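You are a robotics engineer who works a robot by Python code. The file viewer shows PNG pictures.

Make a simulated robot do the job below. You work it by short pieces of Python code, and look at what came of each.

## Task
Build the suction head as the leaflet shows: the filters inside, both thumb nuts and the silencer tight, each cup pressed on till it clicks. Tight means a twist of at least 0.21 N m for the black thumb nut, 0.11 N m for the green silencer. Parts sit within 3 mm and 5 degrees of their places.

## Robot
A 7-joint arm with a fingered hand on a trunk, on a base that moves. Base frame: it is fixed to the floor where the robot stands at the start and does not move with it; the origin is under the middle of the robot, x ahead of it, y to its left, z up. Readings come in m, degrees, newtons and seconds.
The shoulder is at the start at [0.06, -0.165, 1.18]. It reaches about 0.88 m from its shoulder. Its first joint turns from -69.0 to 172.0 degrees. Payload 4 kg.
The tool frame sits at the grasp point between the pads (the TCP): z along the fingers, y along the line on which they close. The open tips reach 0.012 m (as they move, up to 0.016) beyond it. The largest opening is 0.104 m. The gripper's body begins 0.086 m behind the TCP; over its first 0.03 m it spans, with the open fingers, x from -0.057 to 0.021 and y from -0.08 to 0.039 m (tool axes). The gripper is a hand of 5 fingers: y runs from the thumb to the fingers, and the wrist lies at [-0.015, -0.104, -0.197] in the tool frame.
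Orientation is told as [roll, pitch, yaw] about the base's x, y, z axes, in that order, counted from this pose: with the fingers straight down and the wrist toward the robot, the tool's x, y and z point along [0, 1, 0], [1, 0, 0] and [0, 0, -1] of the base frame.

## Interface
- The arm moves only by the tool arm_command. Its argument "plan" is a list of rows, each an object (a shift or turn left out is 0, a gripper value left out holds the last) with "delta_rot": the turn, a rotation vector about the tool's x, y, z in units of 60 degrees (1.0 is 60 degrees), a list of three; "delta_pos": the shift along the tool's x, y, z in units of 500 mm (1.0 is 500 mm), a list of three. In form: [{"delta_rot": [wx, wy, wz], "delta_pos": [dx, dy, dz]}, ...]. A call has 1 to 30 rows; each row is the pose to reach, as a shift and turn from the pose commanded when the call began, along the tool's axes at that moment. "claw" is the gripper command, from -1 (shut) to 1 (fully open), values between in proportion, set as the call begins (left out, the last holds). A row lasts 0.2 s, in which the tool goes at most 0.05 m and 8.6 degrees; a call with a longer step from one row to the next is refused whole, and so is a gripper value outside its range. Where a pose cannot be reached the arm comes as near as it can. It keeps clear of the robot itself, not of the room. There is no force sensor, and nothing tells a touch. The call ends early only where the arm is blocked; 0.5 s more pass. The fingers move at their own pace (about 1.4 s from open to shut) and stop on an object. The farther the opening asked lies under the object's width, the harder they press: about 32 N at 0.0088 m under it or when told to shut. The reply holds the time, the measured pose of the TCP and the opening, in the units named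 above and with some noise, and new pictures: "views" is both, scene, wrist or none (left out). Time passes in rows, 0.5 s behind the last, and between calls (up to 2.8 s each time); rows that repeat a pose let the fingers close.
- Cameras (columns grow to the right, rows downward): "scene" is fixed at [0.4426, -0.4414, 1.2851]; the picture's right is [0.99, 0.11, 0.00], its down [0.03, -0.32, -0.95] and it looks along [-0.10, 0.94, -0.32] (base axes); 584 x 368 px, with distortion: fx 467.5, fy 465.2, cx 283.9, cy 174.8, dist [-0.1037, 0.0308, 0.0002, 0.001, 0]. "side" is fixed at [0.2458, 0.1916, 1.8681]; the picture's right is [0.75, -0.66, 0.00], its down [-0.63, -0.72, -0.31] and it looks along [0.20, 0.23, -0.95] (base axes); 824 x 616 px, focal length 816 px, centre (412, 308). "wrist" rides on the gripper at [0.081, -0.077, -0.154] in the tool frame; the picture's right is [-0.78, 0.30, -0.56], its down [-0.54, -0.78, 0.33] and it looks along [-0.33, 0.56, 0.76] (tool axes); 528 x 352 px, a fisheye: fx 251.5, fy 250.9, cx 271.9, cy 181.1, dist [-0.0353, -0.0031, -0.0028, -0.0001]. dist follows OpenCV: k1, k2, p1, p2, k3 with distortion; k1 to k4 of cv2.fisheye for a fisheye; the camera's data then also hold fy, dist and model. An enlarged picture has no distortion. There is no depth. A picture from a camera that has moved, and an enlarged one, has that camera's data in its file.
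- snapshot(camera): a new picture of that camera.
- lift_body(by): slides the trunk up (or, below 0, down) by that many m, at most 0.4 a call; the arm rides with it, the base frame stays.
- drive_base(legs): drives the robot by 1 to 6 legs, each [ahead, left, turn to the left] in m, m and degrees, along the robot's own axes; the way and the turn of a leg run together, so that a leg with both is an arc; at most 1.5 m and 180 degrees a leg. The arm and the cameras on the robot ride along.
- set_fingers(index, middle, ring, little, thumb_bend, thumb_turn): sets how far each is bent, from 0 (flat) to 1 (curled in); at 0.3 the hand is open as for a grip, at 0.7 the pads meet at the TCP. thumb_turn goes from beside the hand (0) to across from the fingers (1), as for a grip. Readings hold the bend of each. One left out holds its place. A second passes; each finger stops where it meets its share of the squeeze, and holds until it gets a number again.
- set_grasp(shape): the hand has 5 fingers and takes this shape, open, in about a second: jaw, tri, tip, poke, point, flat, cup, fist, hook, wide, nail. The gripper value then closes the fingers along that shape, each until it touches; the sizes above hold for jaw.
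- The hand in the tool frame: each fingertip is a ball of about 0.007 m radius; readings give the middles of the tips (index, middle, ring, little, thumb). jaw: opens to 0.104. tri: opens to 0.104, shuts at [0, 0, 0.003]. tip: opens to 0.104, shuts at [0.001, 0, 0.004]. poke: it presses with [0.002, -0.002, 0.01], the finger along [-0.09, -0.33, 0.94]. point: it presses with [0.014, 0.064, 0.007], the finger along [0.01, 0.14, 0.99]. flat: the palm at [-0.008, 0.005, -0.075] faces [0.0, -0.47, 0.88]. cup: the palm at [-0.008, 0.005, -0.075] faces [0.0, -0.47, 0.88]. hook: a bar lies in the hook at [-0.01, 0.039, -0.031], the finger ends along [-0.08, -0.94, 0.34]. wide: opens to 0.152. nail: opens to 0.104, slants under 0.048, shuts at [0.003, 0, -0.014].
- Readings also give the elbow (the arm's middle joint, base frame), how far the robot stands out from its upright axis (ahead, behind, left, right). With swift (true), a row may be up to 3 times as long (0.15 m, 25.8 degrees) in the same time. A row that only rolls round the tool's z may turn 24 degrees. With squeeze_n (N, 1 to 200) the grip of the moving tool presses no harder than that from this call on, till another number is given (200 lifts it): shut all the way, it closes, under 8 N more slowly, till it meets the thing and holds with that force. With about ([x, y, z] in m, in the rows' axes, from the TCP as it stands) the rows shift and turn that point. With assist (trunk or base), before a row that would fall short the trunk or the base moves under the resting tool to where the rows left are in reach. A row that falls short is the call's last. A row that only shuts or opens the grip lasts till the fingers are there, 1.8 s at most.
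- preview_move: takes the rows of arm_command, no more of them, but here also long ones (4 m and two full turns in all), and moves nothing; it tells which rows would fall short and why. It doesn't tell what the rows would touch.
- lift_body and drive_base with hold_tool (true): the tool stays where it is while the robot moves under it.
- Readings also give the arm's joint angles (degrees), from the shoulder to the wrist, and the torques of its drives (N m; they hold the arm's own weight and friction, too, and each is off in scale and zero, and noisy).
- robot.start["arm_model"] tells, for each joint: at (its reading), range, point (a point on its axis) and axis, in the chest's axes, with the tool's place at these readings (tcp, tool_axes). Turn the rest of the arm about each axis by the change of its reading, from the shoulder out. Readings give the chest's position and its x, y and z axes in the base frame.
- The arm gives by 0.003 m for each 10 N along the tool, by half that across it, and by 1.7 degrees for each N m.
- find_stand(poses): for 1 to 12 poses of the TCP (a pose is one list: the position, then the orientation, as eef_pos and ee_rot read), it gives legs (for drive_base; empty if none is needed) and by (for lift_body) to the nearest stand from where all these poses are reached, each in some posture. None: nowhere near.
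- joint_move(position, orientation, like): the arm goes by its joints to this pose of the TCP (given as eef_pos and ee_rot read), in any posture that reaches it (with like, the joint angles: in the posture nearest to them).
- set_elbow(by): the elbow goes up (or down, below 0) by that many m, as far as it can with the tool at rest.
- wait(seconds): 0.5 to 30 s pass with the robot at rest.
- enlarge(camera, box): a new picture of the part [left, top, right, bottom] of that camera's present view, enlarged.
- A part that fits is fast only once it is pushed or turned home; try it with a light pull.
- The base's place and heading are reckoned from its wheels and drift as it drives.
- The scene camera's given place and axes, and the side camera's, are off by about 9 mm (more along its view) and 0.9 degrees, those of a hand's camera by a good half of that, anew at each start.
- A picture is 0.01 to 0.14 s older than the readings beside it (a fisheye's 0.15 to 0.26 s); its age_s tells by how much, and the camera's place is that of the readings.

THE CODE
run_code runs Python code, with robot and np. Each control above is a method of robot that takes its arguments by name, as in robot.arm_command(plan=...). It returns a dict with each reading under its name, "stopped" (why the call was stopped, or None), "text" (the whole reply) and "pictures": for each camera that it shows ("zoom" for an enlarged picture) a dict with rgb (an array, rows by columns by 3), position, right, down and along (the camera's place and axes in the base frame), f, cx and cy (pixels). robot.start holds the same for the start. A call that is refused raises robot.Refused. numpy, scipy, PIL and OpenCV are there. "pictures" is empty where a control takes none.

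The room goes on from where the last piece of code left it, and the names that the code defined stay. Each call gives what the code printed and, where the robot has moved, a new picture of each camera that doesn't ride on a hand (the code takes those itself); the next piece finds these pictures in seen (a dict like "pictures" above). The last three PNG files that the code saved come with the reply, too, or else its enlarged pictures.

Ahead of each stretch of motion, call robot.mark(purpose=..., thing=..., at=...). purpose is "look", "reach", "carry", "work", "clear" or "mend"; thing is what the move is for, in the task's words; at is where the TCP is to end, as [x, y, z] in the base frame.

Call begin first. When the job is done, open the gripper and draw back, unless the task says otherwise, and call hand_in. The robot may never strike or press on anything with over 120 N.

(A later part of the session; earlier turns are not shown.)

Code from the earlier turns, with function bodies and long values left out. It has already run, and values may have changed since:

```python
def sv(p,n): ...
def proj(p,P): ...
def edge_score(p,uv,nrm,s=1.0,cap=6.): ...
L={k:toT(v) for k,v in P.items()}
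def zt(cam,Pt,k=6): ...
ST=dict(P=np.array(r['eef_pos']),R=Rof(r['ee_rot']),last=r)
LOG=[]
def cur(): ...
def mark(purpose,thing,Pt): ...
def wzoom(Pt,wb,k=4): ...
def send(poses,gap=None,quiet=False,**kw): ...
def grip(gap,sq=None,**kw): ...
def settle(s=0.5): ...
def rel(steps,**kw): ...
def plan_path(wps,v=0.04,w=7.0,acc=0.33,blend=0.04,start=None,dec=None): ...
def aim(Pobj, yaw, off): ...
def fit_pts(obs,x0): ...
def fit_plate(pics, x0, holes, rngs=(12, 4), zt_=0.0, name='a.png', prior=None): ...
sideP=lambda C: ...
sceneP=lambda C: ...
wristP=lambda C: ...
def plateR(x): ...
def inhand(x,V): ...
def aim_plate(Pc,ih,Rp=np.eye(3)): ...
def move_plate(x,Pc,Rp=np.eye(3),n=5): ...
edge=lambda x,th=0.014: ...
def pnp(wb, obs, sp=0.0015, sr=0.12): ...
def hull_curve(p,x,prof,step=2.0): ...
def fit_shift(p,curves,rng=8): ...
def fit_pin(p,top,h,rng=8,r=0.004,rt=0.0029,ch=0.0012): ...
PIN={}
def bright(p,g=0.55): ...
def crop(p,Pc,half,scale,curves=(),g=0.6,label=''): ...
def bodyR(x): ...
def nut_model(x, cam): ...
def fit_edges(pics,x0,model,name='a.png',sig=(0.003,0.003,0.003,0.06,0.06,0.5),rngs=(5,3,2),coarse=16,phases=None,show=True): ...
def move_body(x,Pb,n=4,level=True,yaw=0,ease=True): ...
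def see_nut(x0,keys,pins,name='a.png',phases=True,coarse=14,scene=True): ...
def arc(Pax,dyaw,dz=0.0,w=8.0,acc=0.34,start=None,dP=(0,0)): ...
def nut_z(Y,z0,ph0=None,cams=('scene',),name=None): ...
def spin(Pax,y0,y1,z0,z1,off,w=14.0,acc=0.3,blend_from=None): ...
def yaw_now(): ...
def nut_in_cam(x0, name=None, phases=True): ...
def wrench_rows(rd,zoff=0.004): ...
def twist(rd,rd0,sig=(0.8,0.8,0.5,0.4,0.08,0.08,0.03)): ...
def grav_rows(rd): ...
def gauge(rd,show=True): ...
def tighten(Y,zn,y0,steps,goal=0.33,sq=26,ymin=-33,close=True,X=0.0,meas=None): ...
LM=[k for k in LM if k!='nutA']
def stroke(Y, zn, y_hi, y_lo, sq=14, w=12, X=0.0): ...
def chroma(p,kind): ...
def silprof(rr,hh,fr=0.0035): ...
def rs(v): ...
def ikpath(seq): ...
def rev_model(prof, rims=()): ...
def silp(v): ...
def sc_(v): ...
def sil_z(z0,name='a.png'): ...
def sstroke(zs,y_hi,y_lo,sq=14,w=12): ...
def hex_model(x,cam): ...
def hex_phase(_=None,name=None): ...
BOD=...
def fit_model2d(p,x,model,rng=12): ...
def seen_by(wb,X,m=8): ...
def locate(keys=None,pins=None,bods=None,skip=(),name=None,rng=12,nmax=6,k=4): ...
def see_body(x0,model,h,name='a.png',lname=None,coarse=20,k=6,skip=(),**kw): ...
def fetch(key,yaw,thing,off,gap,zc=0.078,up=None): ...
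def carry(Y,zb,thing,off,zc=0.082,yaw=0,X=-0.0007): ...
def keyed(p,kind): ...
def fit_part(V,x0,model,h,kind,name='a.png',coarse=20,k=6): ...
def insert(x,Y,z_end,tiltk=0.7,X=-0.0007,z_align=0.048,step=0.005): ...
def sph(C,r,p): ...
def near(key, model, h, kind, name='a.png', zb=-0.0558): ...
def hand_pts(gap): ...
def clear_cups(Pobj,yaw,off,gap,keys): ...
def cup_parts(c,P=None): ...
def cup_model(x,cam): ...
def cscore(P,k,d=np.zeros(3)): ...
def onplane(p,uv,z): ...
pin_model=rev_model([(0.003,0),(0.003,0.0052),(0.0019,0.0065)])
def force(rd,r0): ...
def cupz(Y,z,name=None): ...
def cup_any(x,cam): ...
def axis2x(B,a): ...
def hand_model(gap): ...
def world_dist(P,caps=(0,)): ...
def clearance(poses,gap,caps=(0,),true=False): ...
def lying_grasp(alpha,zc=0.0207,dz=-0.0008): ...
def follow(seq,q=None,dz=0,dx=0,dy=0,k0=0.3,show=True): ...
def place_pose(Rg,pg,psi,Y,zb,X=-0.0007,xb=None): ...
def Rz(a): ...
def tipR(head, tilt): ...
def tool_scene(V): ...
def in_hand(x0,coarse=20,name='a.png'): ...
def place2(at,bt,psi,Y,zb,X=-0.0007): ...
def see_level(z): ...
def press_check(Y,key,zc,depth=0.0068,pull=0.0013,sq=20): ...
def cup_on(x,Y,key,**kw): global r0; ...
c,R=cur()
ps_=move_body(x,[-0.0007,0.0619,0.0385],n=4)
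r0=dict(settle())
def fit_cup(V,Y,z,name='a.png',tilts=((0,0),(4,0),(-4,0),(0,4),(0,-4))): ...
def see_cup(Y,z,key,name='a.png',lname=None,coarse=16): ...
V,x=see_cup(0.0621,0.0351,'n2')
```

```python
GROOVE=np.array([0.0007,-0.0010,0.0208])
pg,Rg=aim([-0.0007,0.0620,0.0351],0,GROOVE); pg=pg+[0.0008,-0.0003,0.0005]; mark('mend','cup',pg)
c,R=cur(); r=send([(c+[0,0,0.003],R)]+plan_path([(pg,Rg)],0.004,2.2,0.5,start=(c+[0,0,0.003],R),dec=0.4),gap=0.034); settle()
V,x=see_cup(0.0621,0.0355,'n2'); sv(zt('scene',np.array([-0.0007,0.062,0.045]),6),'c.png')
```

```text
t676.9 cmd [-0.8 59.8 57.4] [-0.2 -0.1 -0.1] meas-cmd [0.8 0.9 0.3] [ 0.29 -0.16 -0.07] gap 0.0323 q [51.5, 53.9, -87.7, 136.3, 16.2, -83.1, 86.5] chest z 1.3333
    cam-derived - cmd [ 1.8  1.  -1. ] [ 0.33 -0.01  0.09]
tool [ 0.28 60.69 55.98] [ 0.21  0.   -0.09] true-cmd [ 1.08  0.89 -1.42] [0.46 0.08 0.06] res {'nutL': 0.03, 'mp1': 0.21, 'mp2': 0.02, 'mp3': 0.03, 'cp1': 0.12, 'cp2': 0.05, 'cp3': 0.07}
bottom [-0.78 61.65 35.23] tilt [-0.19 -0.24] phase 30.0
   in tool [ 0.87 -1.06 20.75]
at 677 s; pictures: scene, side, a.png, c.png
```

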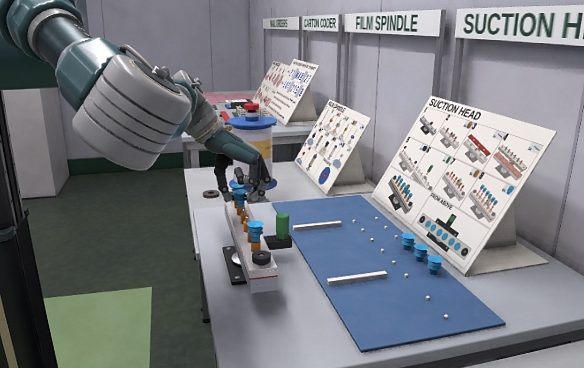

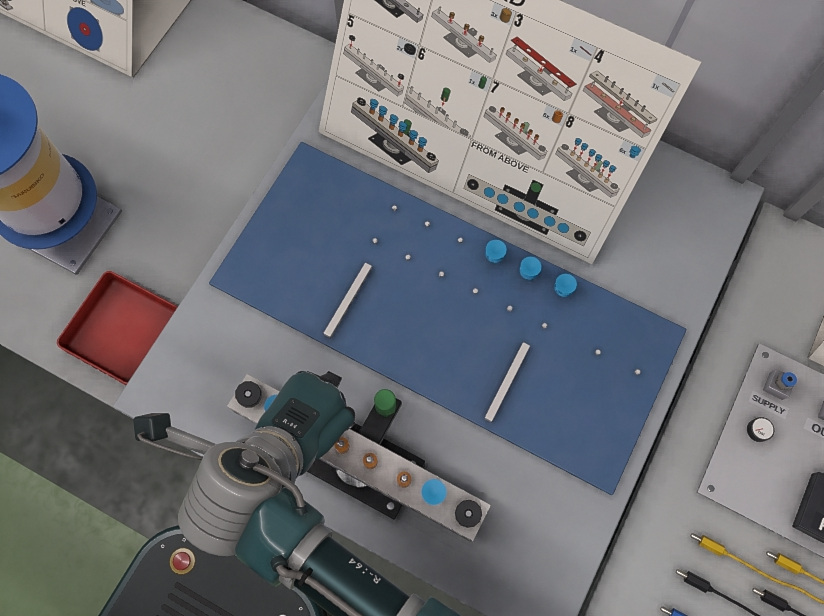

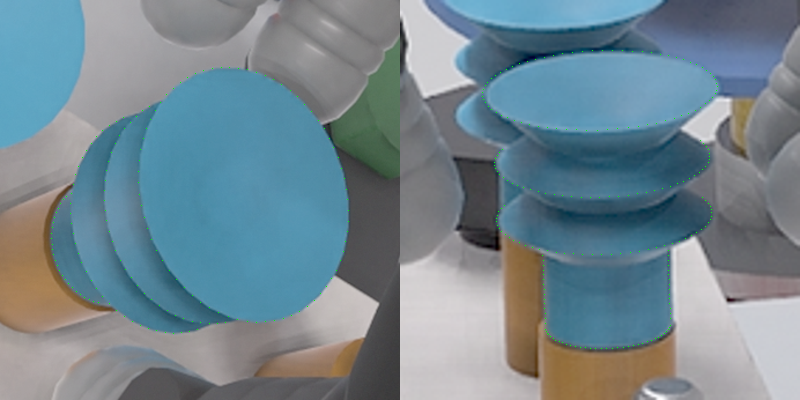

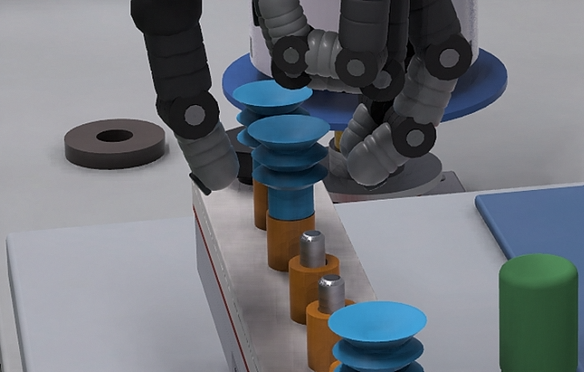

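```python
r0=dict(ST['last']); c,R=cur(); mark('work','cup',c-[0,0,0.0045]); r=grip(0.0,12); force(r,r0)
r=rel([[0,0,-2],[0,0,-4.5]]); force(r,r0); V,x=see_cup(0.0621,0.0351,'n2')
mark('work','cup',c+[0,0,0.0012]); r=rel([[0,0,3],[0,0,5],[0,0,5.7],[0,0,5.7]]); force(r,r0); V,x=see_cup(0.0621,0.0351,'n2')
sv(zt('scene',np.array([-0.0007,0.062,0.045]),6),'c.png')
```

```text
t678.7 gap 0.0175 bend [0.65, 0.65, 0.96, 0.98, 0.62, 1.0] tips [[9.0, 13.8, 3.7], [-8.5, 14.0, 4.2], [-0.1, -18.3, 3.5]]
t678.7 F [-0.5 -0.5  0.2] M [ 0.08 -0.08  0.04] dtau [-0.23  1.07 -0.21  0.25 -0.07  0.04  0.  ] gap 0.0175 tips [[9.0, 13.8, 3.7], [-8.5, 14.0, 4.2], [-0.1, -18.3, 3.5]]
t679.6 cmd [-0.8 59.8 52.9] [-0.2 -0.1 -0.1] meas-cmd [2.8 1.5 3.2] [ 0.29 -0.26  0.03] gap 0.0171 q [51.2, 53.7, -87.7, 135.9, 15.8, -82.9, 86.5] chest z 1.3326
    cam-derived - cmd [3.  2.1 1.2] [ 0.47 -0.11  0.15]
t679.6 F [-0.7  0.8 -6.7] M [0.04 0.05 0.02] dtau [-1.91  0.15 -2.27 -0.97  0.94  0.13 -0.03] gap 0.0171 tips [[8.4, 12.7, 3.9], [-8.9, 13.1, 4.0], [-1.1, -19.3, 2.6]]
tool [ 1.3  61.19 54.76] [ 0.27 -0.26 -0.12] true-cmd [2.1  1.39 1.86] [ 0.52 -0.18  0.03] res {'nutL': 0.03, 'mp1': 0.16, 'mp2': 0.11, 'mp3': 0.13, 'cp1': 0.05, 'cp2': 0.06, 'cp3': 0.04}
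bottom [-0.61 61.75 35.2 ] tilt [-0.17 -0.65] phase 30.0
   in tool [ 0.46 -2.01 19.55]
t680.5 cmd [-0.8 59.8 58.6] [-0.2 -0.1 -0.1] meas-cmd [ 2.3  0.9 -0.3] [ 0.19 -0.16  0.03] gap 0.0167 q [51.3, 53.7, -87.5, 136.3, 16.2, -83.3, 86.4] chest z 1.332
    cam-derived - cmd [ 2.2  2.5 -2.7] [0.45 0.05 0.17]
t680.5 F [-1.5  0.3  2.7] M [ 0.06 -0.07 -0.02] dtau [ 0.13  0.14  0.28  1.16 -0.09  0.18  0.08] gap 0.0167 tips [[8.4, 12.7, 3.9], [-8.9, 13.1, 4.0], [-1.1, -19.3, 2.6]]
tool [ 1.07 61.28 55.34] [ 0.16 -0.01 -0.06] true-cmd [ 1.87  1.48 -3.26] [0.41 0.07 0.09] res {'nutL': 0.02, 'mp1': 0.13, 'mp2': 0.12, 'mp3': 0.17, 'cp1': 0.13, 'cp2': 0.08, 'cp3': 0.16}
bottom [-0.69 61.81 35.15] tilt [-0.24 -0.67] phase 30.0
   in tool [ 0.47 -1.76 20.19]
at 681 s; pictures: scene, side, a.png, c.png
```

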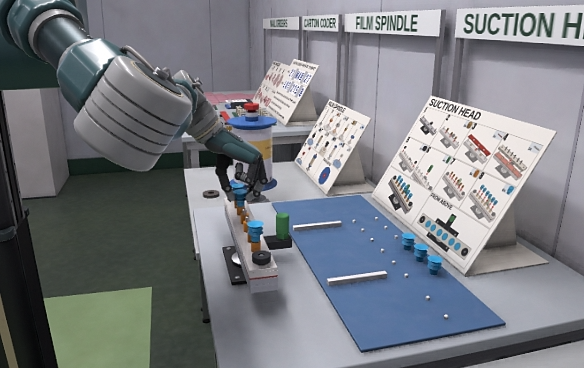

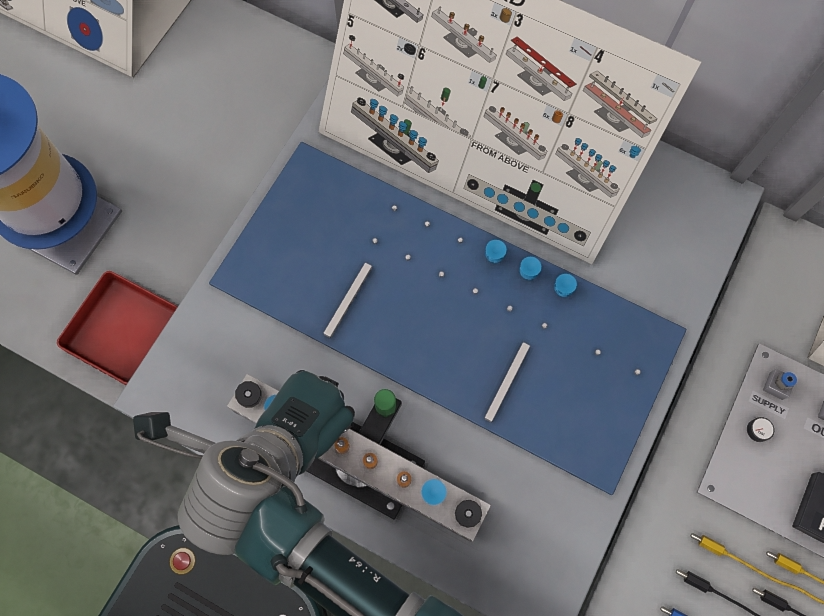

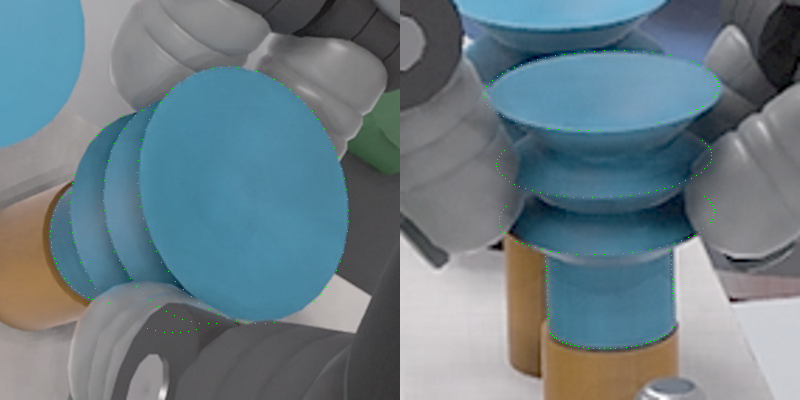

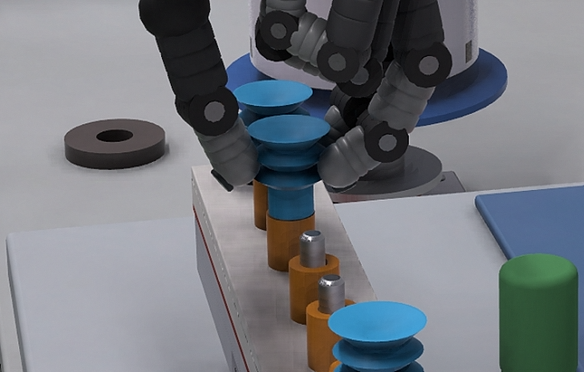

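```python
c,R=cur(); mark('clear','cup',c); r=grip(0.038,10); force(r,r0)
V,x=see_cup(0.0621,0.0351,'n2',name='b.png'); assert abs(x[2]-0.0351)<0.0004
PIN['n2']['h']=0; BOD['c2']=(np.r_[x[:3],0,0,0],cup_model,0.0292); BOD['c1'][0][:3]=[-0.00087,0.09755,0.0351]
CUPOFF=np.array([0.0006,-0.0010,0.0210])
r=fetch('cup4',0,'cup',CUPOFF,0.038,zc=0.092); settle()
V,x=near('cup4',cup_model,0.029,'cup')
pt,Rt=V['tool']; print('by L',np.round(Rt.T@(np.r_[L['cup4'][:2],-0.0558]-pt)*1000,2))
sv(zt('scene',L['cup4'],6),'c.png')
```

```text
t682.2 gap 0.0387 bend [0.55, 0.56, 0.96, 0.96, 0.55, 1.0] tips [[7.7, 25.9, 3.6], [-8.6, 25.1, 3.9], [0.3, -27.0, 2.8]]
t682.2 F [-0.3 -0.7  0.3] M [ 0.08 -0.01  0.02] dtau [ 0.03  1.05 -0.06  0.06  0.    0.    0.01] gap 0.0387 tips [[7.7, 25.9, 3.6], [-8.6, 25.1, 3.9], [0.3, -27.0, 2.8]]
tool [ 0.73 61.88 56.48] [ 0.2  -0.06 -0.07] true-cmd [ 1.53  2.08 -2.12] [0.45 0.01 0.08] res {'nutL': 0.04, 'mp1': 0.04, 'mp2': 0.08, 'mp3': 0.16, 'cp1': 0.03, 'cp2': 0.05, 'cp3': 0.04}
bottom [-0.55 62.03 35.1 ] tilt [-0.21 -0.38] phase 30.0
   in tool [ 0.07 -1.31 21.38]
t686.1 cmd [319.  -26.8 -33.8] [-0.2 -0.1 -0.1] meas-cmd [2.3 1.2 1.2] [ 0.29 -0.06  0.03] gap 0.0387 q [61.0, 30.1, -81.8, 56.1, 46.8, -39.5, 42.4] chest z 1.3333
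    cam-derived - cmd [ 1.2  2.3 -0.3] [0.42 0.17 0.09]
bottom [319.15 -22.89 -54.23] tilt [ 0.18 -0.01] phase 30.0
tool [320.19 -24.38 -34.02] part in tool [ 1.42 -1.01 20.22]
by L [-0.65 -0.3  21.78]
at 687 s; pictures: scene, side, b.png, a.png, c.png
```

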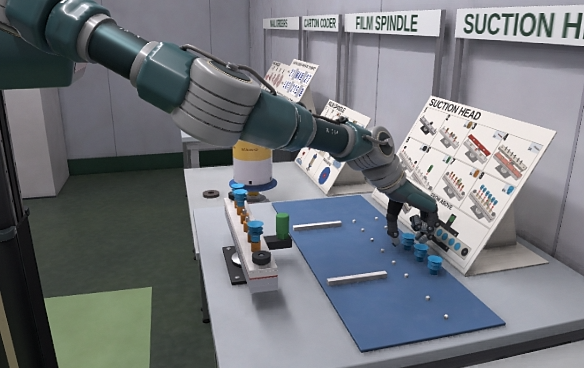

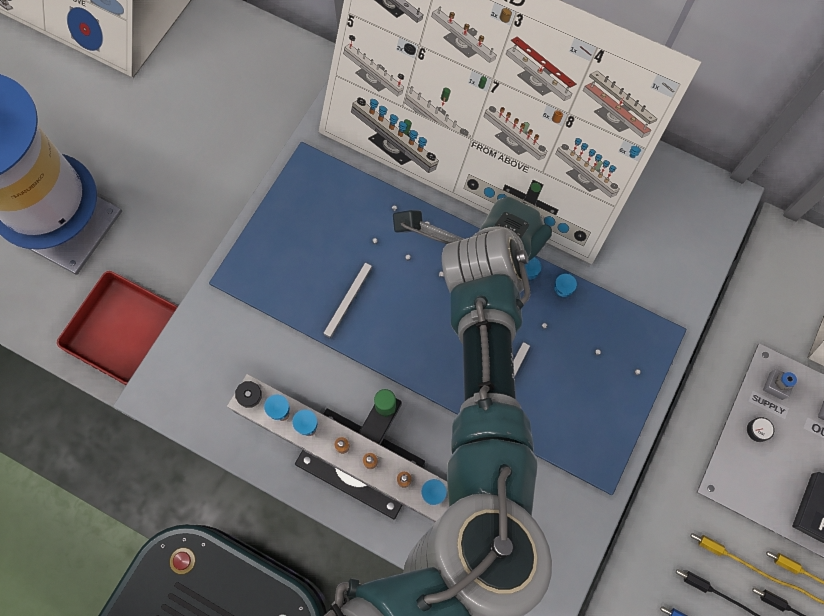

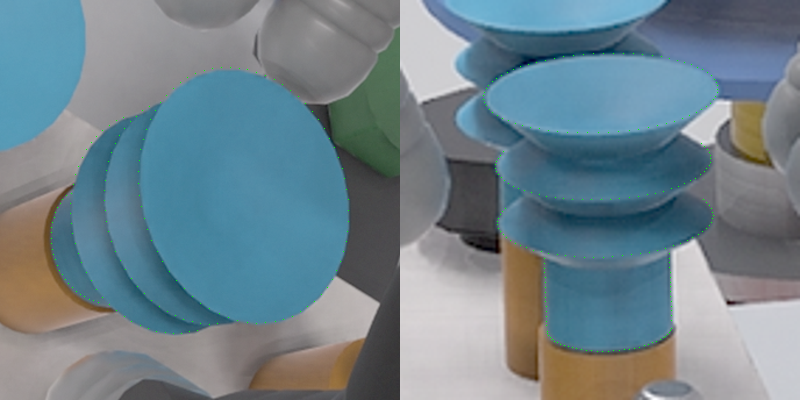

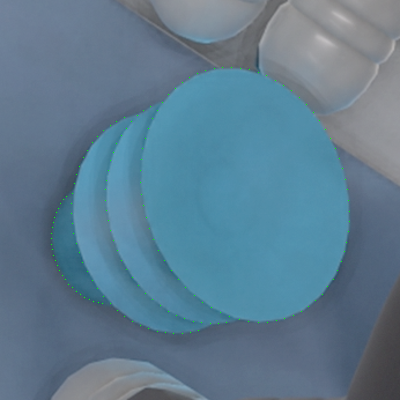

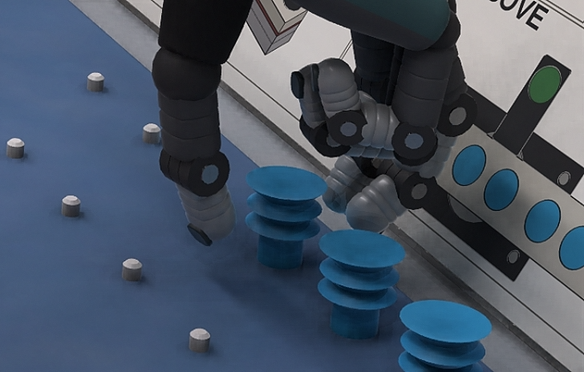

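```python
LM.remove('cup4'); BOD['cp4']=(np.r_[0.3199,-0.025,-0.0559,0,0,0],pin_model,0.004)
r=grip(0.0,12)
CH=np.array([0.0006,-0.0012,0.0212])
r=carry(0.0181,0.0505,'cup',CH,zc=0.090)
print([np.round(np.array(ST['last']['fingertips'][i])*1000,1).tolist() for i in (0,1,4)])
V,x=see_cup(0.0181,0.050,'n3',lname='b.png')
sv(zt('scene',np.array([-0.0007,0.018,0.05]),6),'c.png')
```

```text
t687.9 gap 0.0194 bend [0.63, 0.63, 0.95, 0.97, 0.62, 1.0] tips [[9.1, 15.7, 4.1], [-8.7, 15.9, 3.9], [0.1, -18.2, 2.7]]
t691.5 cmd [-1.4 16.3 72.7] [-0.2 -0.1 -0.1] meas-cmd [1.  1.4 1.6] [ 0.19 -0.06 -0.07] gap 0.0175 q [52.3, 63.5, -85.8, 139.1, 19.4, -76.9, 83.3] chest z 1.3329
    cam-derived - cmd [0.4 3.6 0. ] [0.42 0.07 0.14]
[[7.9, 14.8, 3.9], [-9.2, 15.2, 3.9], [0.1, -17.2, 2.8]]
tool [-0.99 17.9  72.21] [ 0.21 -0.01 -0.05] true-cmd [ 0.41  1.6  -0.49] [0.46 0.07 0.1 ] res {'nutL': 0.06, 'mp1': 0.16, 'mp2': 0.1, 'mp3': 0.08, 'mp4': 0.04, 'c1': 0.01, 'cp1': 0.04, 'cp2': 0.13, 'cp3': 0.03, 'cp4': 0.07}
bottom [-1.62 17.96 52.15] tilt [-1.85  2.3 ] phase 0.0
   in tool [-0.01 -0.63 20.06]
at 692 s; pictures: scene, side, b.png, a.png, c.png
```

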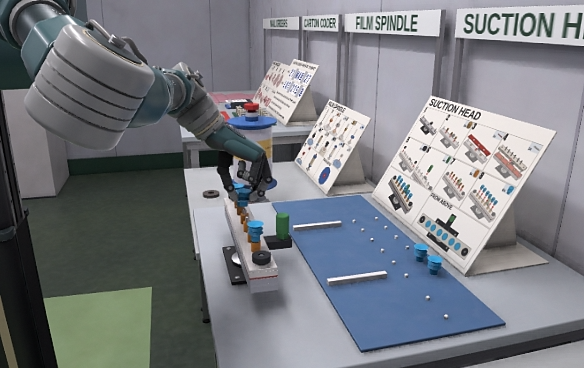

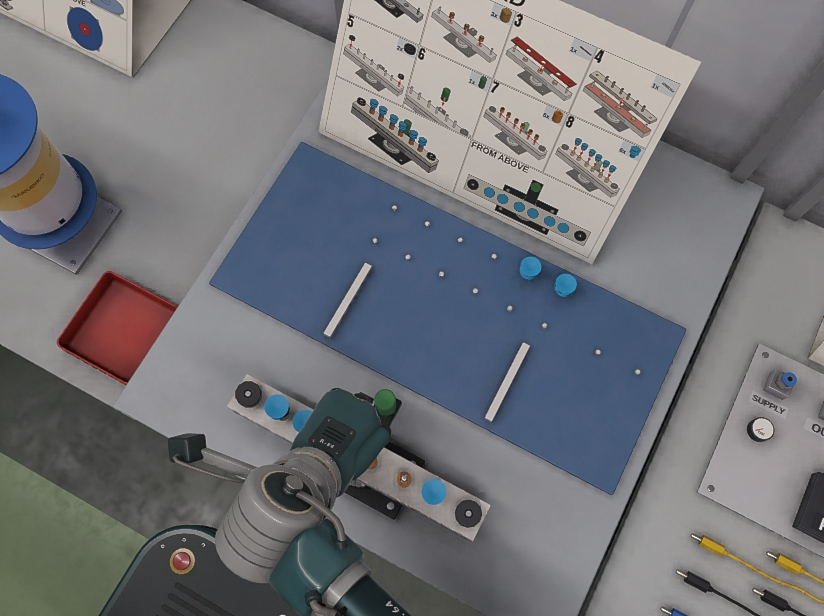

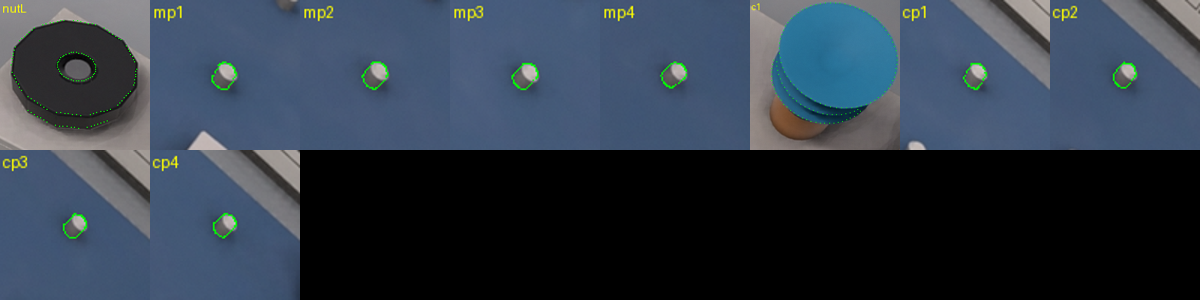

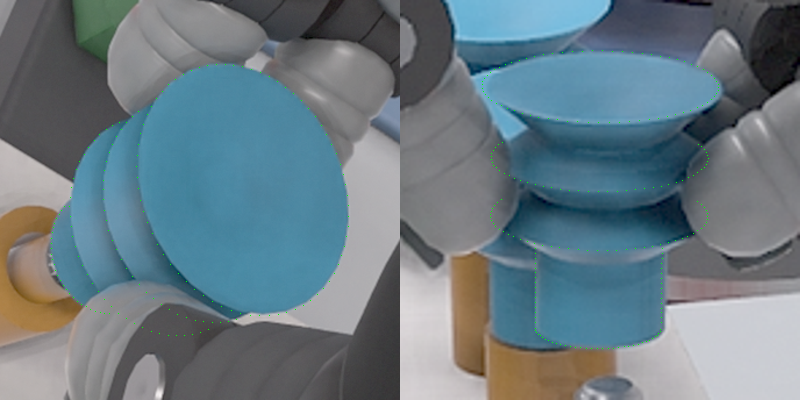

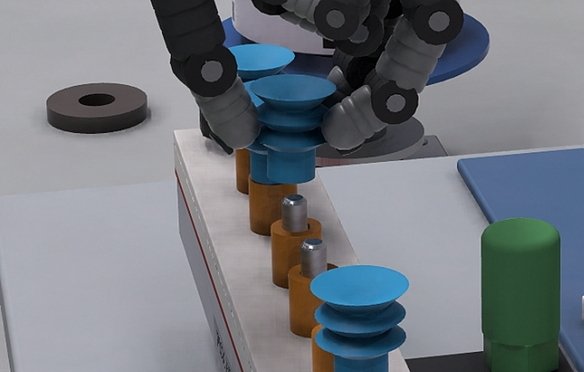

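```python
def press_check(Y,key,x,depth=0.0048,pull=0.0012):
    # x: the cup as measured on the nipple, free of load
    xx=x.copy()
    if np.hypot(*x[3:5])<np.radians(1.0): xx[3:5]=0
    c,R=move_body(xx,[x[0],x[1],0.0351],n=1)[0]; zc=c[2]; P=lambda z:(np.r_[c[:2],z],R); c1=move_body(xx,[x[0],x[1],0.5*(0.0351+x[2])],n=1)[0]
    mark('work','cup',np.r_[c[:2],zc-depth])
    r=send([c1,P(zc-0.0012),P(zc-depth+0.0012),P(zc-depth)]); w=force(r,r0)
    V,x=see_cup(Y,0.0351,key); sv(zt('scene',np.array([-0.0007,Y,0.045]),6),'c.png')
    if w[2]>-4 or abs(x[2]-0.0351)>0.0005 or np.hypot(*x[3:5])>np.radians(1.8): print('press not as expected'); return V,x,w,False
    mark('work','cup',np.r_[c[:2],zc+pull])
    r=send([P(zc-0.002),P(zc+0.0003),P(zc+pull),P(zc+pull)]); w=force(r,r0)
    V,x=see_cup(Y,0.0351,key); sv(zt('scene',np.array([-0.0007,Y,0.045]),6),'c.png'); return V,x,w,True
def cup_on(x,Y,key,**kw):
    global r0
    rh=dict(ST['last']); r=insert(x,Y-0.0002,0.0383,tiltk=0.85); w=force(r,rh)
    r0=dict(settle()); V,x=see_cup(Y,0.0383,key)
    if w[2]<-3.5 or x[2]>0.0405: print('resistance on the way in'); return V,x,w,False
    return press_check(Y,key,x,**kw)
V,x,w,ok=cup_on(x,0.0181,'n3'); print(ok)
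```

```text
t693.8 cmd [-1.2 15.7 58.8] [ 1.3 -2.  -0.2] meas-cmd [1.4 1.1 1.2] [ 0.11 -0.02 -0.04] gap 0.0175 q [49.4, 64.4, -86.6, 137.9, 14.1, -73.2, 85.3] chest z 1.3329
    cam-derived - cmd [ 0.6  2.1 -1.2] [0.24 0.19 0.05]
t693.8 F [ 0.3 -0.7 -0.3] M [ 0.04 -0.13 -0.01] dtau [-0.66  0.78  0.   -0.21 -0.27 -0.11  0.02] gap 0.0175 tips [[9.8, 13.2, 3.6], [-8.6, 14.6, 2.9], [-0.4, -16.1, 2.3]]
tool [-0.2  16.93 58.09] [ 1.65 -1.87 -0.06] true-cmd [ 0.97  1.26 -0.7 ] [0.32 0.16 0.13] res {'nutL': 0.05, 'mp1': 0.1, 'mp2': 0.09, 'mp3': 0.19, 'mp4': 0.1, 'c1': 0.13, 'cp1': 0.09, 'cp2': 0.1, 'cp3': 0.04, 'cp4': 0.22}
bottom [-0.26 17.62 38.74] tilt [ 1.22 -0.16] phase 0.0
   in tool [ 0.14 -0.69 19.34]
t695.3 cmd [-1.1 16.1 50.4] [ 0.1 -1.9 -0.1] meas-cmd [0.2 1.3 4.9] [ 0.04 -0.18  0.02] gap 0.0178 q [48.9, 63.1, -86.9, 137.3, 13.1, -74.7, 85.2] chest z 1.3325
    cam-derived - cmd [1.4 2.3 3.1] [ 0.36 -0.11  0.16]
t695.3 F [-0.8  1.3 -6.7] M [-0.03  0.03 -0.02] dtau [-1.99 -0.89 -2.39 -0.8   0.93  0.08 -0.02] gap 0.0178 tips [[7.8, 12.7, 2.4], [-8.2, 14.0, 2.4], [-0.4, -16.1, 2.3]]
tool [-0.39 17.6  53.78] [ 0.51 -1.8  -0.1 ] true-cmd [0.73 1.49 3.4 ] [0.41 0.07 0.05] res {'nutL': 0.09, 'mp1': 0.04, 'mp2': 0.13, 'mp3': 0.05, 'mp4': 0.17, 'c1': 0.11, 'cp1': 0.07, 'cp2': 0.1, 'cp3': 0.08, 'cp4': 0.16}
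bottom [-0.73 17.71 35.18] tilt [-0.19 -0.72] phase 30.0
   in tool [-0.06 -0.92 18.59]
t696.2 cmd [-1.1 16.1 56.4] [ 0.1 -1.9 -0.1] meas-cmd [0.1 0.2 0. ] [ 0.24 -0.08  0.02] gap 0.0166 q [49.1, 63.3, -86.7, 137.6, 13.7, -74.9, 84.9] chest z 1.333
    cam-derived - cmd [ 0.8  1.3 -0.8] [0.41 0.14 0.08]
t696.2 F [0.6 1.2 0.3] M [-0.04 -0.04 -0.02] dtau [ 0.25 -0.91  0.3   0.31 -0.2   0.21  0.05] gap 0.0166 tips [[8.7, 13.1, 4.0], [-7.5, 13.9, 3.3], [-0.4, -16.1, 2.3]]
tool [-0.82 17.43 54.71] [ 0.5  -1.7  -0.07] true-cmd [ 0.3   1.33 -1.67] [0.39 0.17 0.08] res {'nutL': 0.04, 'mp1': 0.16, 'mp2': 0.05, 'mp3': 0.03, 'mp4': 0.15, 'c1': 0.07, 'cp1': 0.1, 'cp2': 0.19, 'cp3': 0.08, 'cp4': 0.03}
bottom [-0.79 17.59 35.24] tilt [-0.27 -0.42] phase 0.0
   in tool [-0.01 -0.55 19.47]
True
at 696 s; pictures: scene, side, a.png, c.png
```

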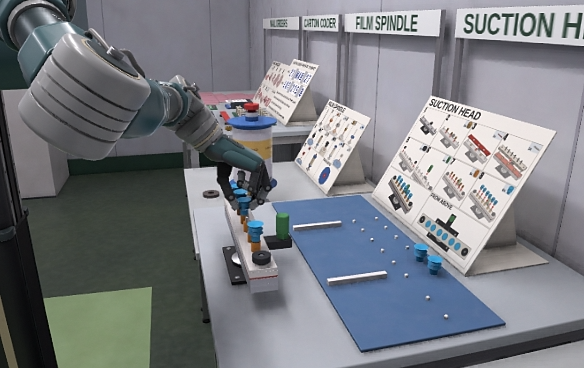

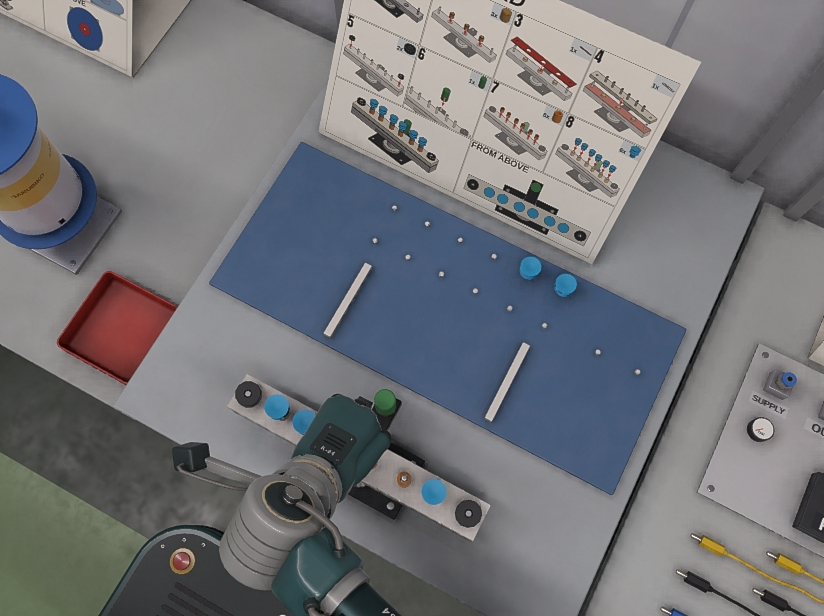

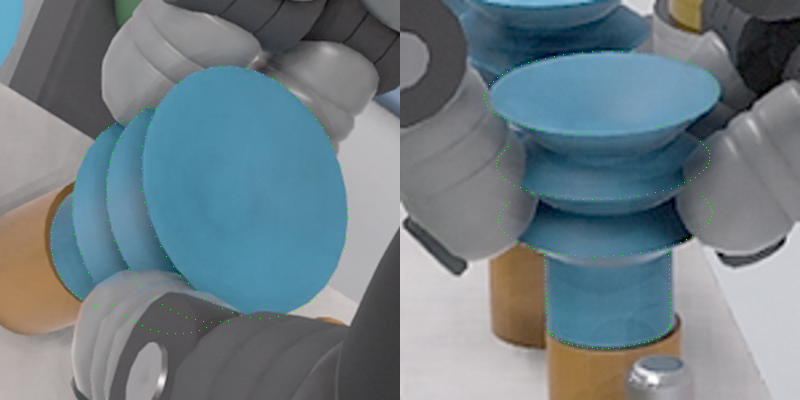

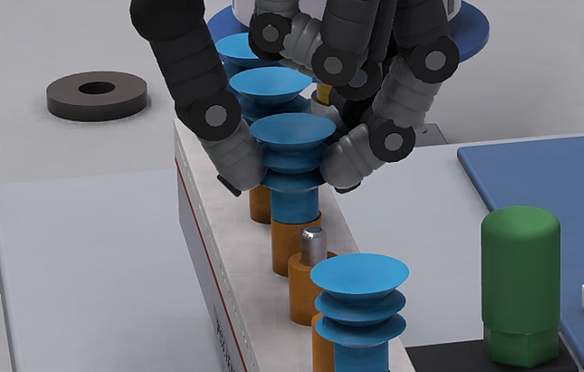

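```python
r=rel([[0,0,1.3],[0,0,1.3]]); w=force(r,r0); V,x=see_cup(0.0181,0.0351,'n3'); assert abs(x[2]-0.0351)<0.0004
c,R=cur(); mark('clear','cup',c); r=grip(0.038,10); force(r,r0)
V,x=see_cup(0.0181,0.0351,'n3',name='b.png'); assert abs(x[2]-0.0351)<0.0004
PIN['n3']['h']=0; BOD['c3']=(np.r_[x[:3],0,0,0],cup_model,0.0292); BOD['c2'][0][:3]=[-0.0007,0.0617,0.0351]
CUPOFF=np.array([0.0006,-0.0010,0.0216])
r=fetch('cup5',0,'cup',CUPOFF,0.038,zc=0.092); settle()
V,x=near('cup5',cup_model,0.029,'cup')
pt,Rt=V['tool']; print('by L',np.round(Rt.T@(np.r_[L['cup5'][:2],-0.0558]-pt)*1000,2))
sv(zt('scene',L['cup5'],6),'c.png')
```

```text
t696.8 cmd [-1.1 16.1 57.7] [ 0.1 -1.9 -0.1] meas-cmd [ 0.1  0.2 -0.9] [ 0.24 -0.08  0.02] gap 0.0165 q [49.1, 63.3, -86.6, 137.7, 13.7, -74.9, 84.9] chest z 1.333
    cam-derived - cmd [ 0.7  1.2 -1.7] [0.41 0.14 0.09]
t696.8 F [-0.3  0.4  4.6] M [-0.02  0.05 -0.  ] dtau [ 1.36 -0.45  1.44  1.05 -0.33  0.15  0.04] gap 0.0165 tips [[8.7, 13.1, 4.0], [-7.5, 13.9, 3.3], [-0.4, -16.1, 2.3]]
tool [-0.82 17.32 55.26] [ 0.52 -1.63 -0.03] true-cmd [ 0.3   1.22 -2.42] [0.42 0.24 0.12] res {'nutL': 0.04, 'mp1': 0.12, 'mp2': 0.08, 'mp3': 0.03, 'mp4': 0.19, 'c1': 0.07, 'cp1': 0.07, 'cp2': 0.14, 'cp3': 0.09, 'cp4': 0.24}
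bottom [-0.81 17.59 35.26] tilt [-0.14 -0.4 ] phase 0.0
   in tool [ 0.09 -0.56 20.  ]
t698.8 gap 0.0377 bend [0.56, 0.56, 0.95, 0.96, 0.56, 1.0] tips [[8.2, 25.6, 3.6], [-7.1, 26.1, 3.9], [0.4, -27.0, 3.3]]
t698.8 F [-0.3  1.4 -0.7] M [-0.09  0.01 -0.04] dtau [-0.45 -1.51 -0.22  0.27  0.16  0.12  0.01] gap 0.0377 tips [[8.2, 25.6, 3.6], [-7.1, 26.1, 3.9], [0.4, -27.0, 3.3]]
tool [-0.53 17.35 56.83] [ 0.51 -1.67 -0.05] true-cmd [ 0.59  1.24 -0.85] [0.41 0.19 0.1 ] res {'nutL': 0.02, 'mp1': 0.02, 'mp2': 0.14, 'mp3': 0.02, 'mp4': 0.13, 'c1': 0.04, 'cp1': 0.05, 'cp2': 0.06, 'cp3': 0.08, 'cp4': 0.16}
bottom [-0.8  17.61 35.2 ] tilt [-0.31 -0.11] phase 0.0
   in tool [ 0.07 -0.9  21.62]
t703.1 cmd [319.  -76.7 -33.2] [-0.2 -0.1 -0.1] meas-cmd [1.9 0.3 1.5] [-0.01 -0.06 -0.07] gap 0.0377 q [61.3, 33.9, -81.8, 54.1, 53.0, -36.4, 35.1] chest z 1.3329
    cam-derived - cmd [ 1.2  1.  -0.8] [0.29 0.1  0.04]
bottom [319.07 -73.27 -54.87] tilt [0.3  0.01] phase 30.0
tool [320.29 -75.64 -33.91] part in tool [ 2.34 -1.22 20.96]
by L [ 0.69 -0.38 21.89]
at 704 s; pictures: scene, side, b.png, a.png, c.png
```

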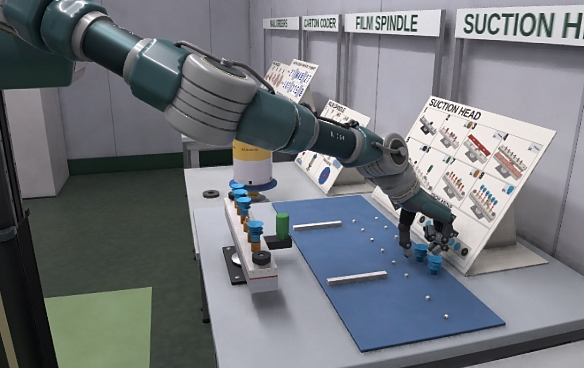

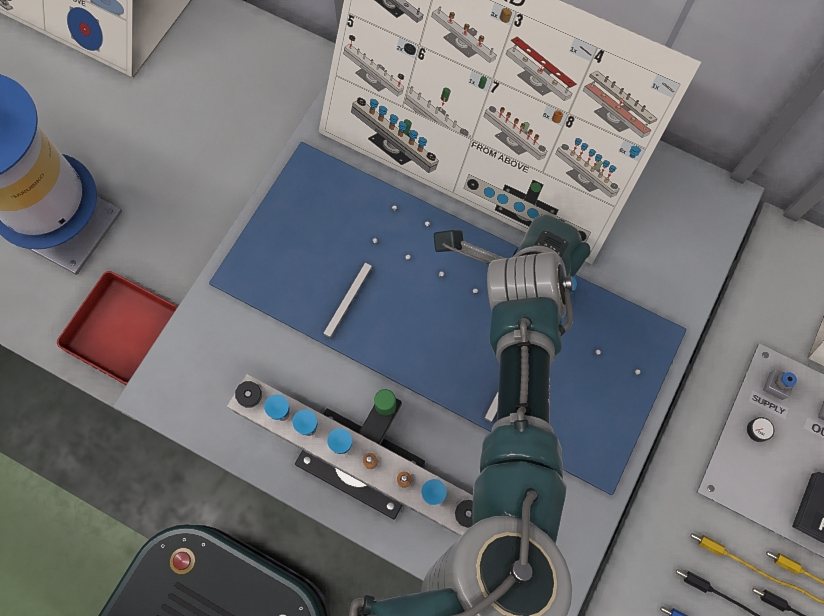

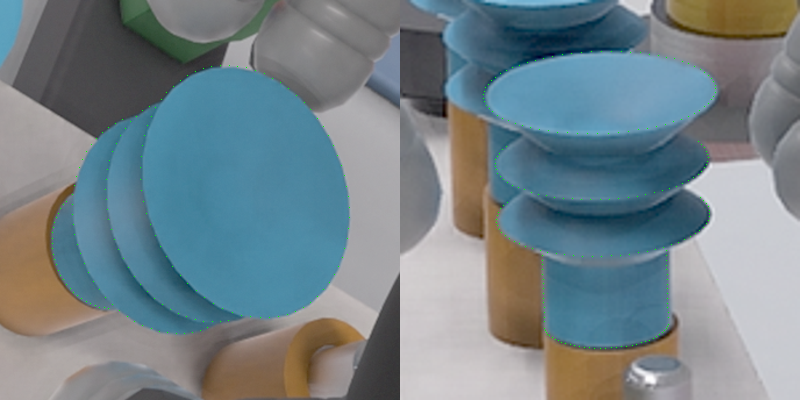

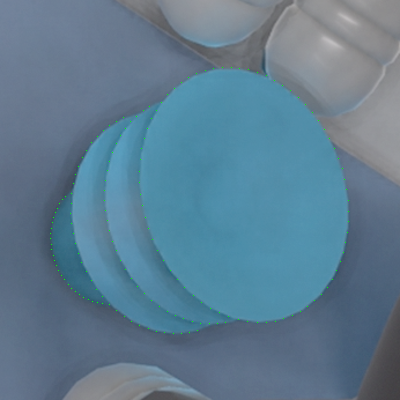

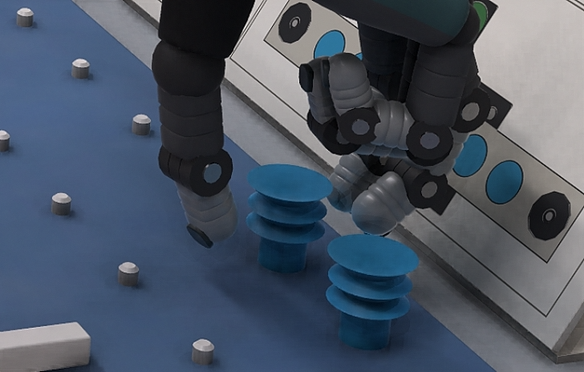

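```python
LM.remove('cup5'); BOD['cp5']=(np.r_[0.3199,-0.0749,-0.0559,0,0,0],pin_model,0.004)
r=grip(0.0,12)
CH=np.array([0.0008,-0.0010,0.0208])
r=carry(-0.0179,0.0500,'cup',CH,zc=0.090)
print([np.round(np.array(ST['last']['fingertips'][i])*1000,1).tolist() for i in (0,1,4)])
V,x=see_cup(-0.0179,0.050,'n4',lname='b.png')
sv(zt('scene',np.array([-0.0007,-0.018,0.05]),6),'c.png')
```

```text
t704.9 gap 0.0178 bend [0.63, 0.63, 0.95, 0.97, 0.63, 1.0] tips [[9.0, 15.0, 4.1], [-9.0, 15.8, 4.1], [1.0, -18.7, 2.5]]
t708.6 cmd [ -1.6 -19.9  71.8] [-0.2 -0.1 -0.1] meas-cmd [-0.   0.4  0.3] [-0.01 -0.16 -0.07] gap 0.0162 q [51.7, 71.0, -85.5, 138.8, 20.1, -69.7, 81.0] chest z 1.3327
    cam-derived - cmd [-0.8  0.9 -1.4] [0.23 0.03 0.03]
[[8.7, 14.9, 4.1], [-9.1, 14.8, 3.1], [-1.3, -17.1, 3.4]]
tool [ -1.95 -18.99  70.4 ] [ 0.03 -0.02 -0.14] true-cmd [-0.35  0.91 -1.4 ] [0.28 0.06 0.01] res {'nutL': 0.08, 'mp1': 0.11, 'mp2': 0.2, 'mp3': 0.07, 'mp4': 0.16, 'c1': 0.1, 'cp1': 0.02, 'cp2': 0.08, 'cp3': 0.17, 'c2': 0.14, 'cp4': 0.1, 'cp5': 0.2}
bottom [ -2.55 -19.15  48.87] tilt [-3.36  1.49] phase 30.0
   in tool [-0.18 -0.61 21.53]
at 709 s; pictures: scene, side, b.png, a.png, c.png
```

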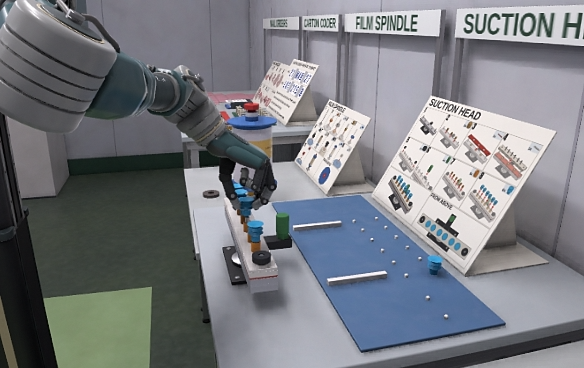

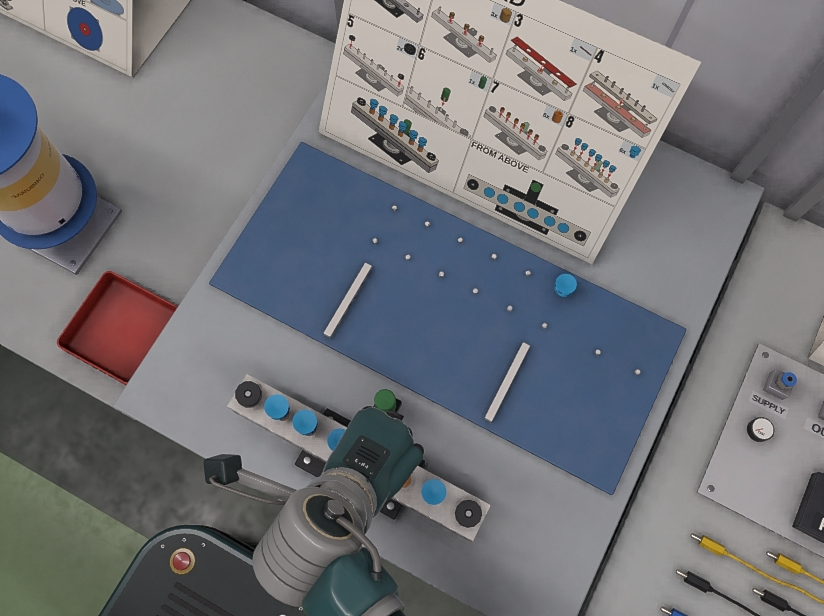

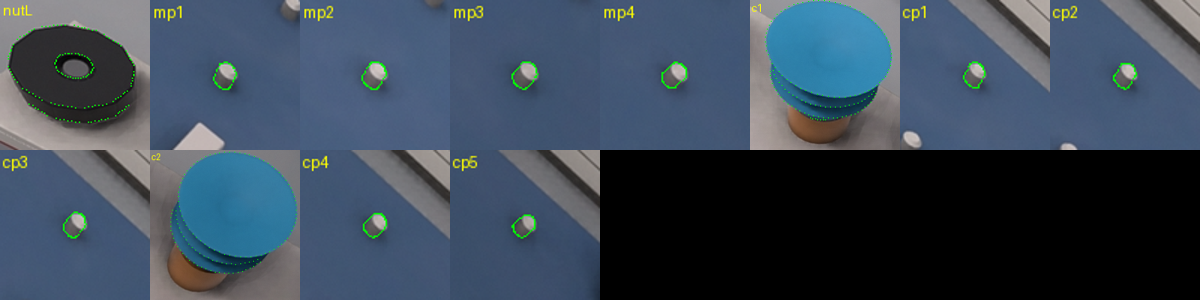

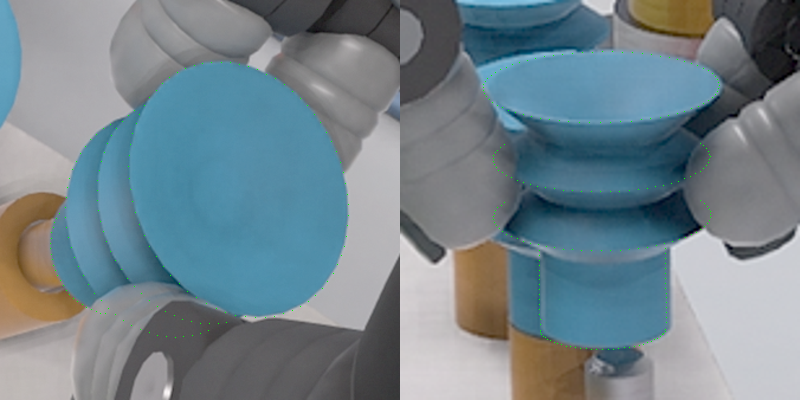

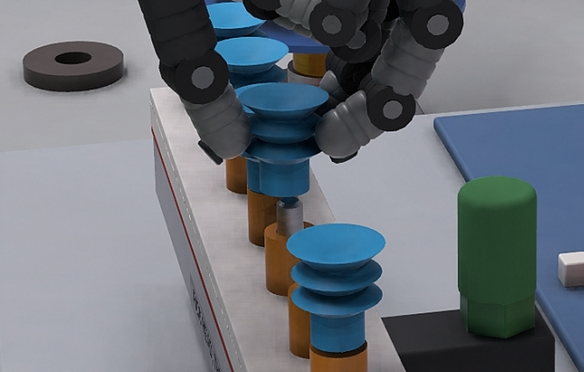

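```python
V,x,w,ok=cup_on(x,-0.0179,'n4',pull=0.0018); print(ok)
```

```text
t710.9 cmd [ -0.3 -20.   61.2] [ 2.6 -1.3 -0.2] meas-cmd [-0.3  0.1  0.4] [ 0.23  0.29 -0.03] gap 0.0161 q [49.3, 72.3, -85.7, 137.4, 17.0, -64.1, 83.3] chest z 1.3327
    cam-derived - cmd [ 0.4  2.4 -1.4] [0.38 0.27 0.05]
t710.9 F [-0.1  0.6 -0.4] M [-0.03 -0.14 -0.05] dtau [-0.96 -0.41 -0.11  0.34 -0.16  0.05  0.05] gap 0.0161 tips [[9.2, 14.1, 3.2], [-8.8, 13.6, 2.5], [-0.9, -14.8, 1.4]]
tool [ -0.7  -18.64  59.79] [ 3.04 -1.04 -0.2 ] true-cmd [-0.45  1.35 -1.39] [ 0.43  0.29 -0.  ] res {'nutL': 0.02, 'mp1': 0.11, 'mp2': 0.1, 'mp3': 0.08, 'mp4': 0.12, 'c1': 0.07, 'cp1': 0.01, 'cp2': 0.03, 'cp3': 0.03, 'c2': 0.09, 'cp4': 0.2}
bottom [ -0.7  -18.07  38.87] tilt [-0.8   1.15] phase 0.0
   in tool [-0.54 -0.39 20.91]
t712.4 cmd [ -0.7 -20.3  52.6] [ 3.4 -2.5 -0.2] meas-cmd [-0.4  0.6  4.3] [ 0.33 -0.06  0.01] gap 0.0162 q [47.8, 72.8, -85.9, 137.0, 13.7, -62.3, 85.1] chest z 1.3334
    cam-derived - cmd [0.7 2.9 2.5] [0.51 0.02 0.06]
t712.4 F [ 1.1  0.9 -7.8] M [ 0.06 -0.06  0.  ] dtau [-2.31 -0.05 -2.13 -1.38  0.49  0.04  0.  ] gap 0.0162 tips [[9.4, 12.8, 4.4], [-8.8, 13.6, 2.5], [-0.9, -14.8, 1.4]]
tool [ -0.97 -18.93  55.26] [ 3.85 -2.4  -0.19] true-cmd [-0.27  1.37  2.68] [0.43 0.08 0.04] res {'nutL': 0.04, 'mp1': 0.12, 'mp2': 0.01, 'mp3': 0.17, 'mp4': 0.04, 'c1': 0.09, 'cp1': 0.06, 'cp2': 0.12, 'cp3': 0.02, 'c2': 0.1, 'cp4': 0.24}
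bottom [ -0.71 -18.4   35.1 ] tilt [-0.27 -0.53] phase 0.0
   in tool [-0.82 -0.59 20.15]
t713.3 cmd [ -0.7 -20.3  59.2] [ 3.4 -2.5 -0.2] meas-cmd [-0.4  0.4 -1.1] [ 0.23  0.14 -0.2 ] gap 0.0159 q [47.9, 72.9, -85.7, 137.3, 14.3, -62.6, 84.8] chest z 1.3332
    cam-derived - cmd [ 0.5  2.1 -3. ] [ 0.46  0.27 -0.04]
t713.3 F [-0.6 -1.4  4. ] M [ 0.12 -0.03  0.03] dtau [ 0.76  1.62  1.08  0.45 -0.34  0.03  0.04] gap 0.0159 tips [[9.4, 12.8, 4.4], [-8.8, 13.6, 2.5], [-1.0, -16.5, 2.7]]
tool [ -0.93 -19.04  56.13] [ 3.8  -2.14 -0.18] true-cmd [-0.23  1.26 -3.05] [0.38 0.34 0.05] res {'nutL': 0.03, 'mp1': 0.06, 'mp2': 0.08, 'mp3': 0.05, 'mp4': 0.07, 'c1': 0.1, 'cp1': 0.03, 'cp2': 0.16, 'cp3': 0.06, 'c2': 0.1, 'cp4': 0.16}
bottom [ -0.72 -18.45  35.09] tilt [-0.21 -0.51] phase 30.0
   in tool [-0.8  -0.58 21.03]
True
at 713 s; pictures: scene, side, a.png, c.png
```

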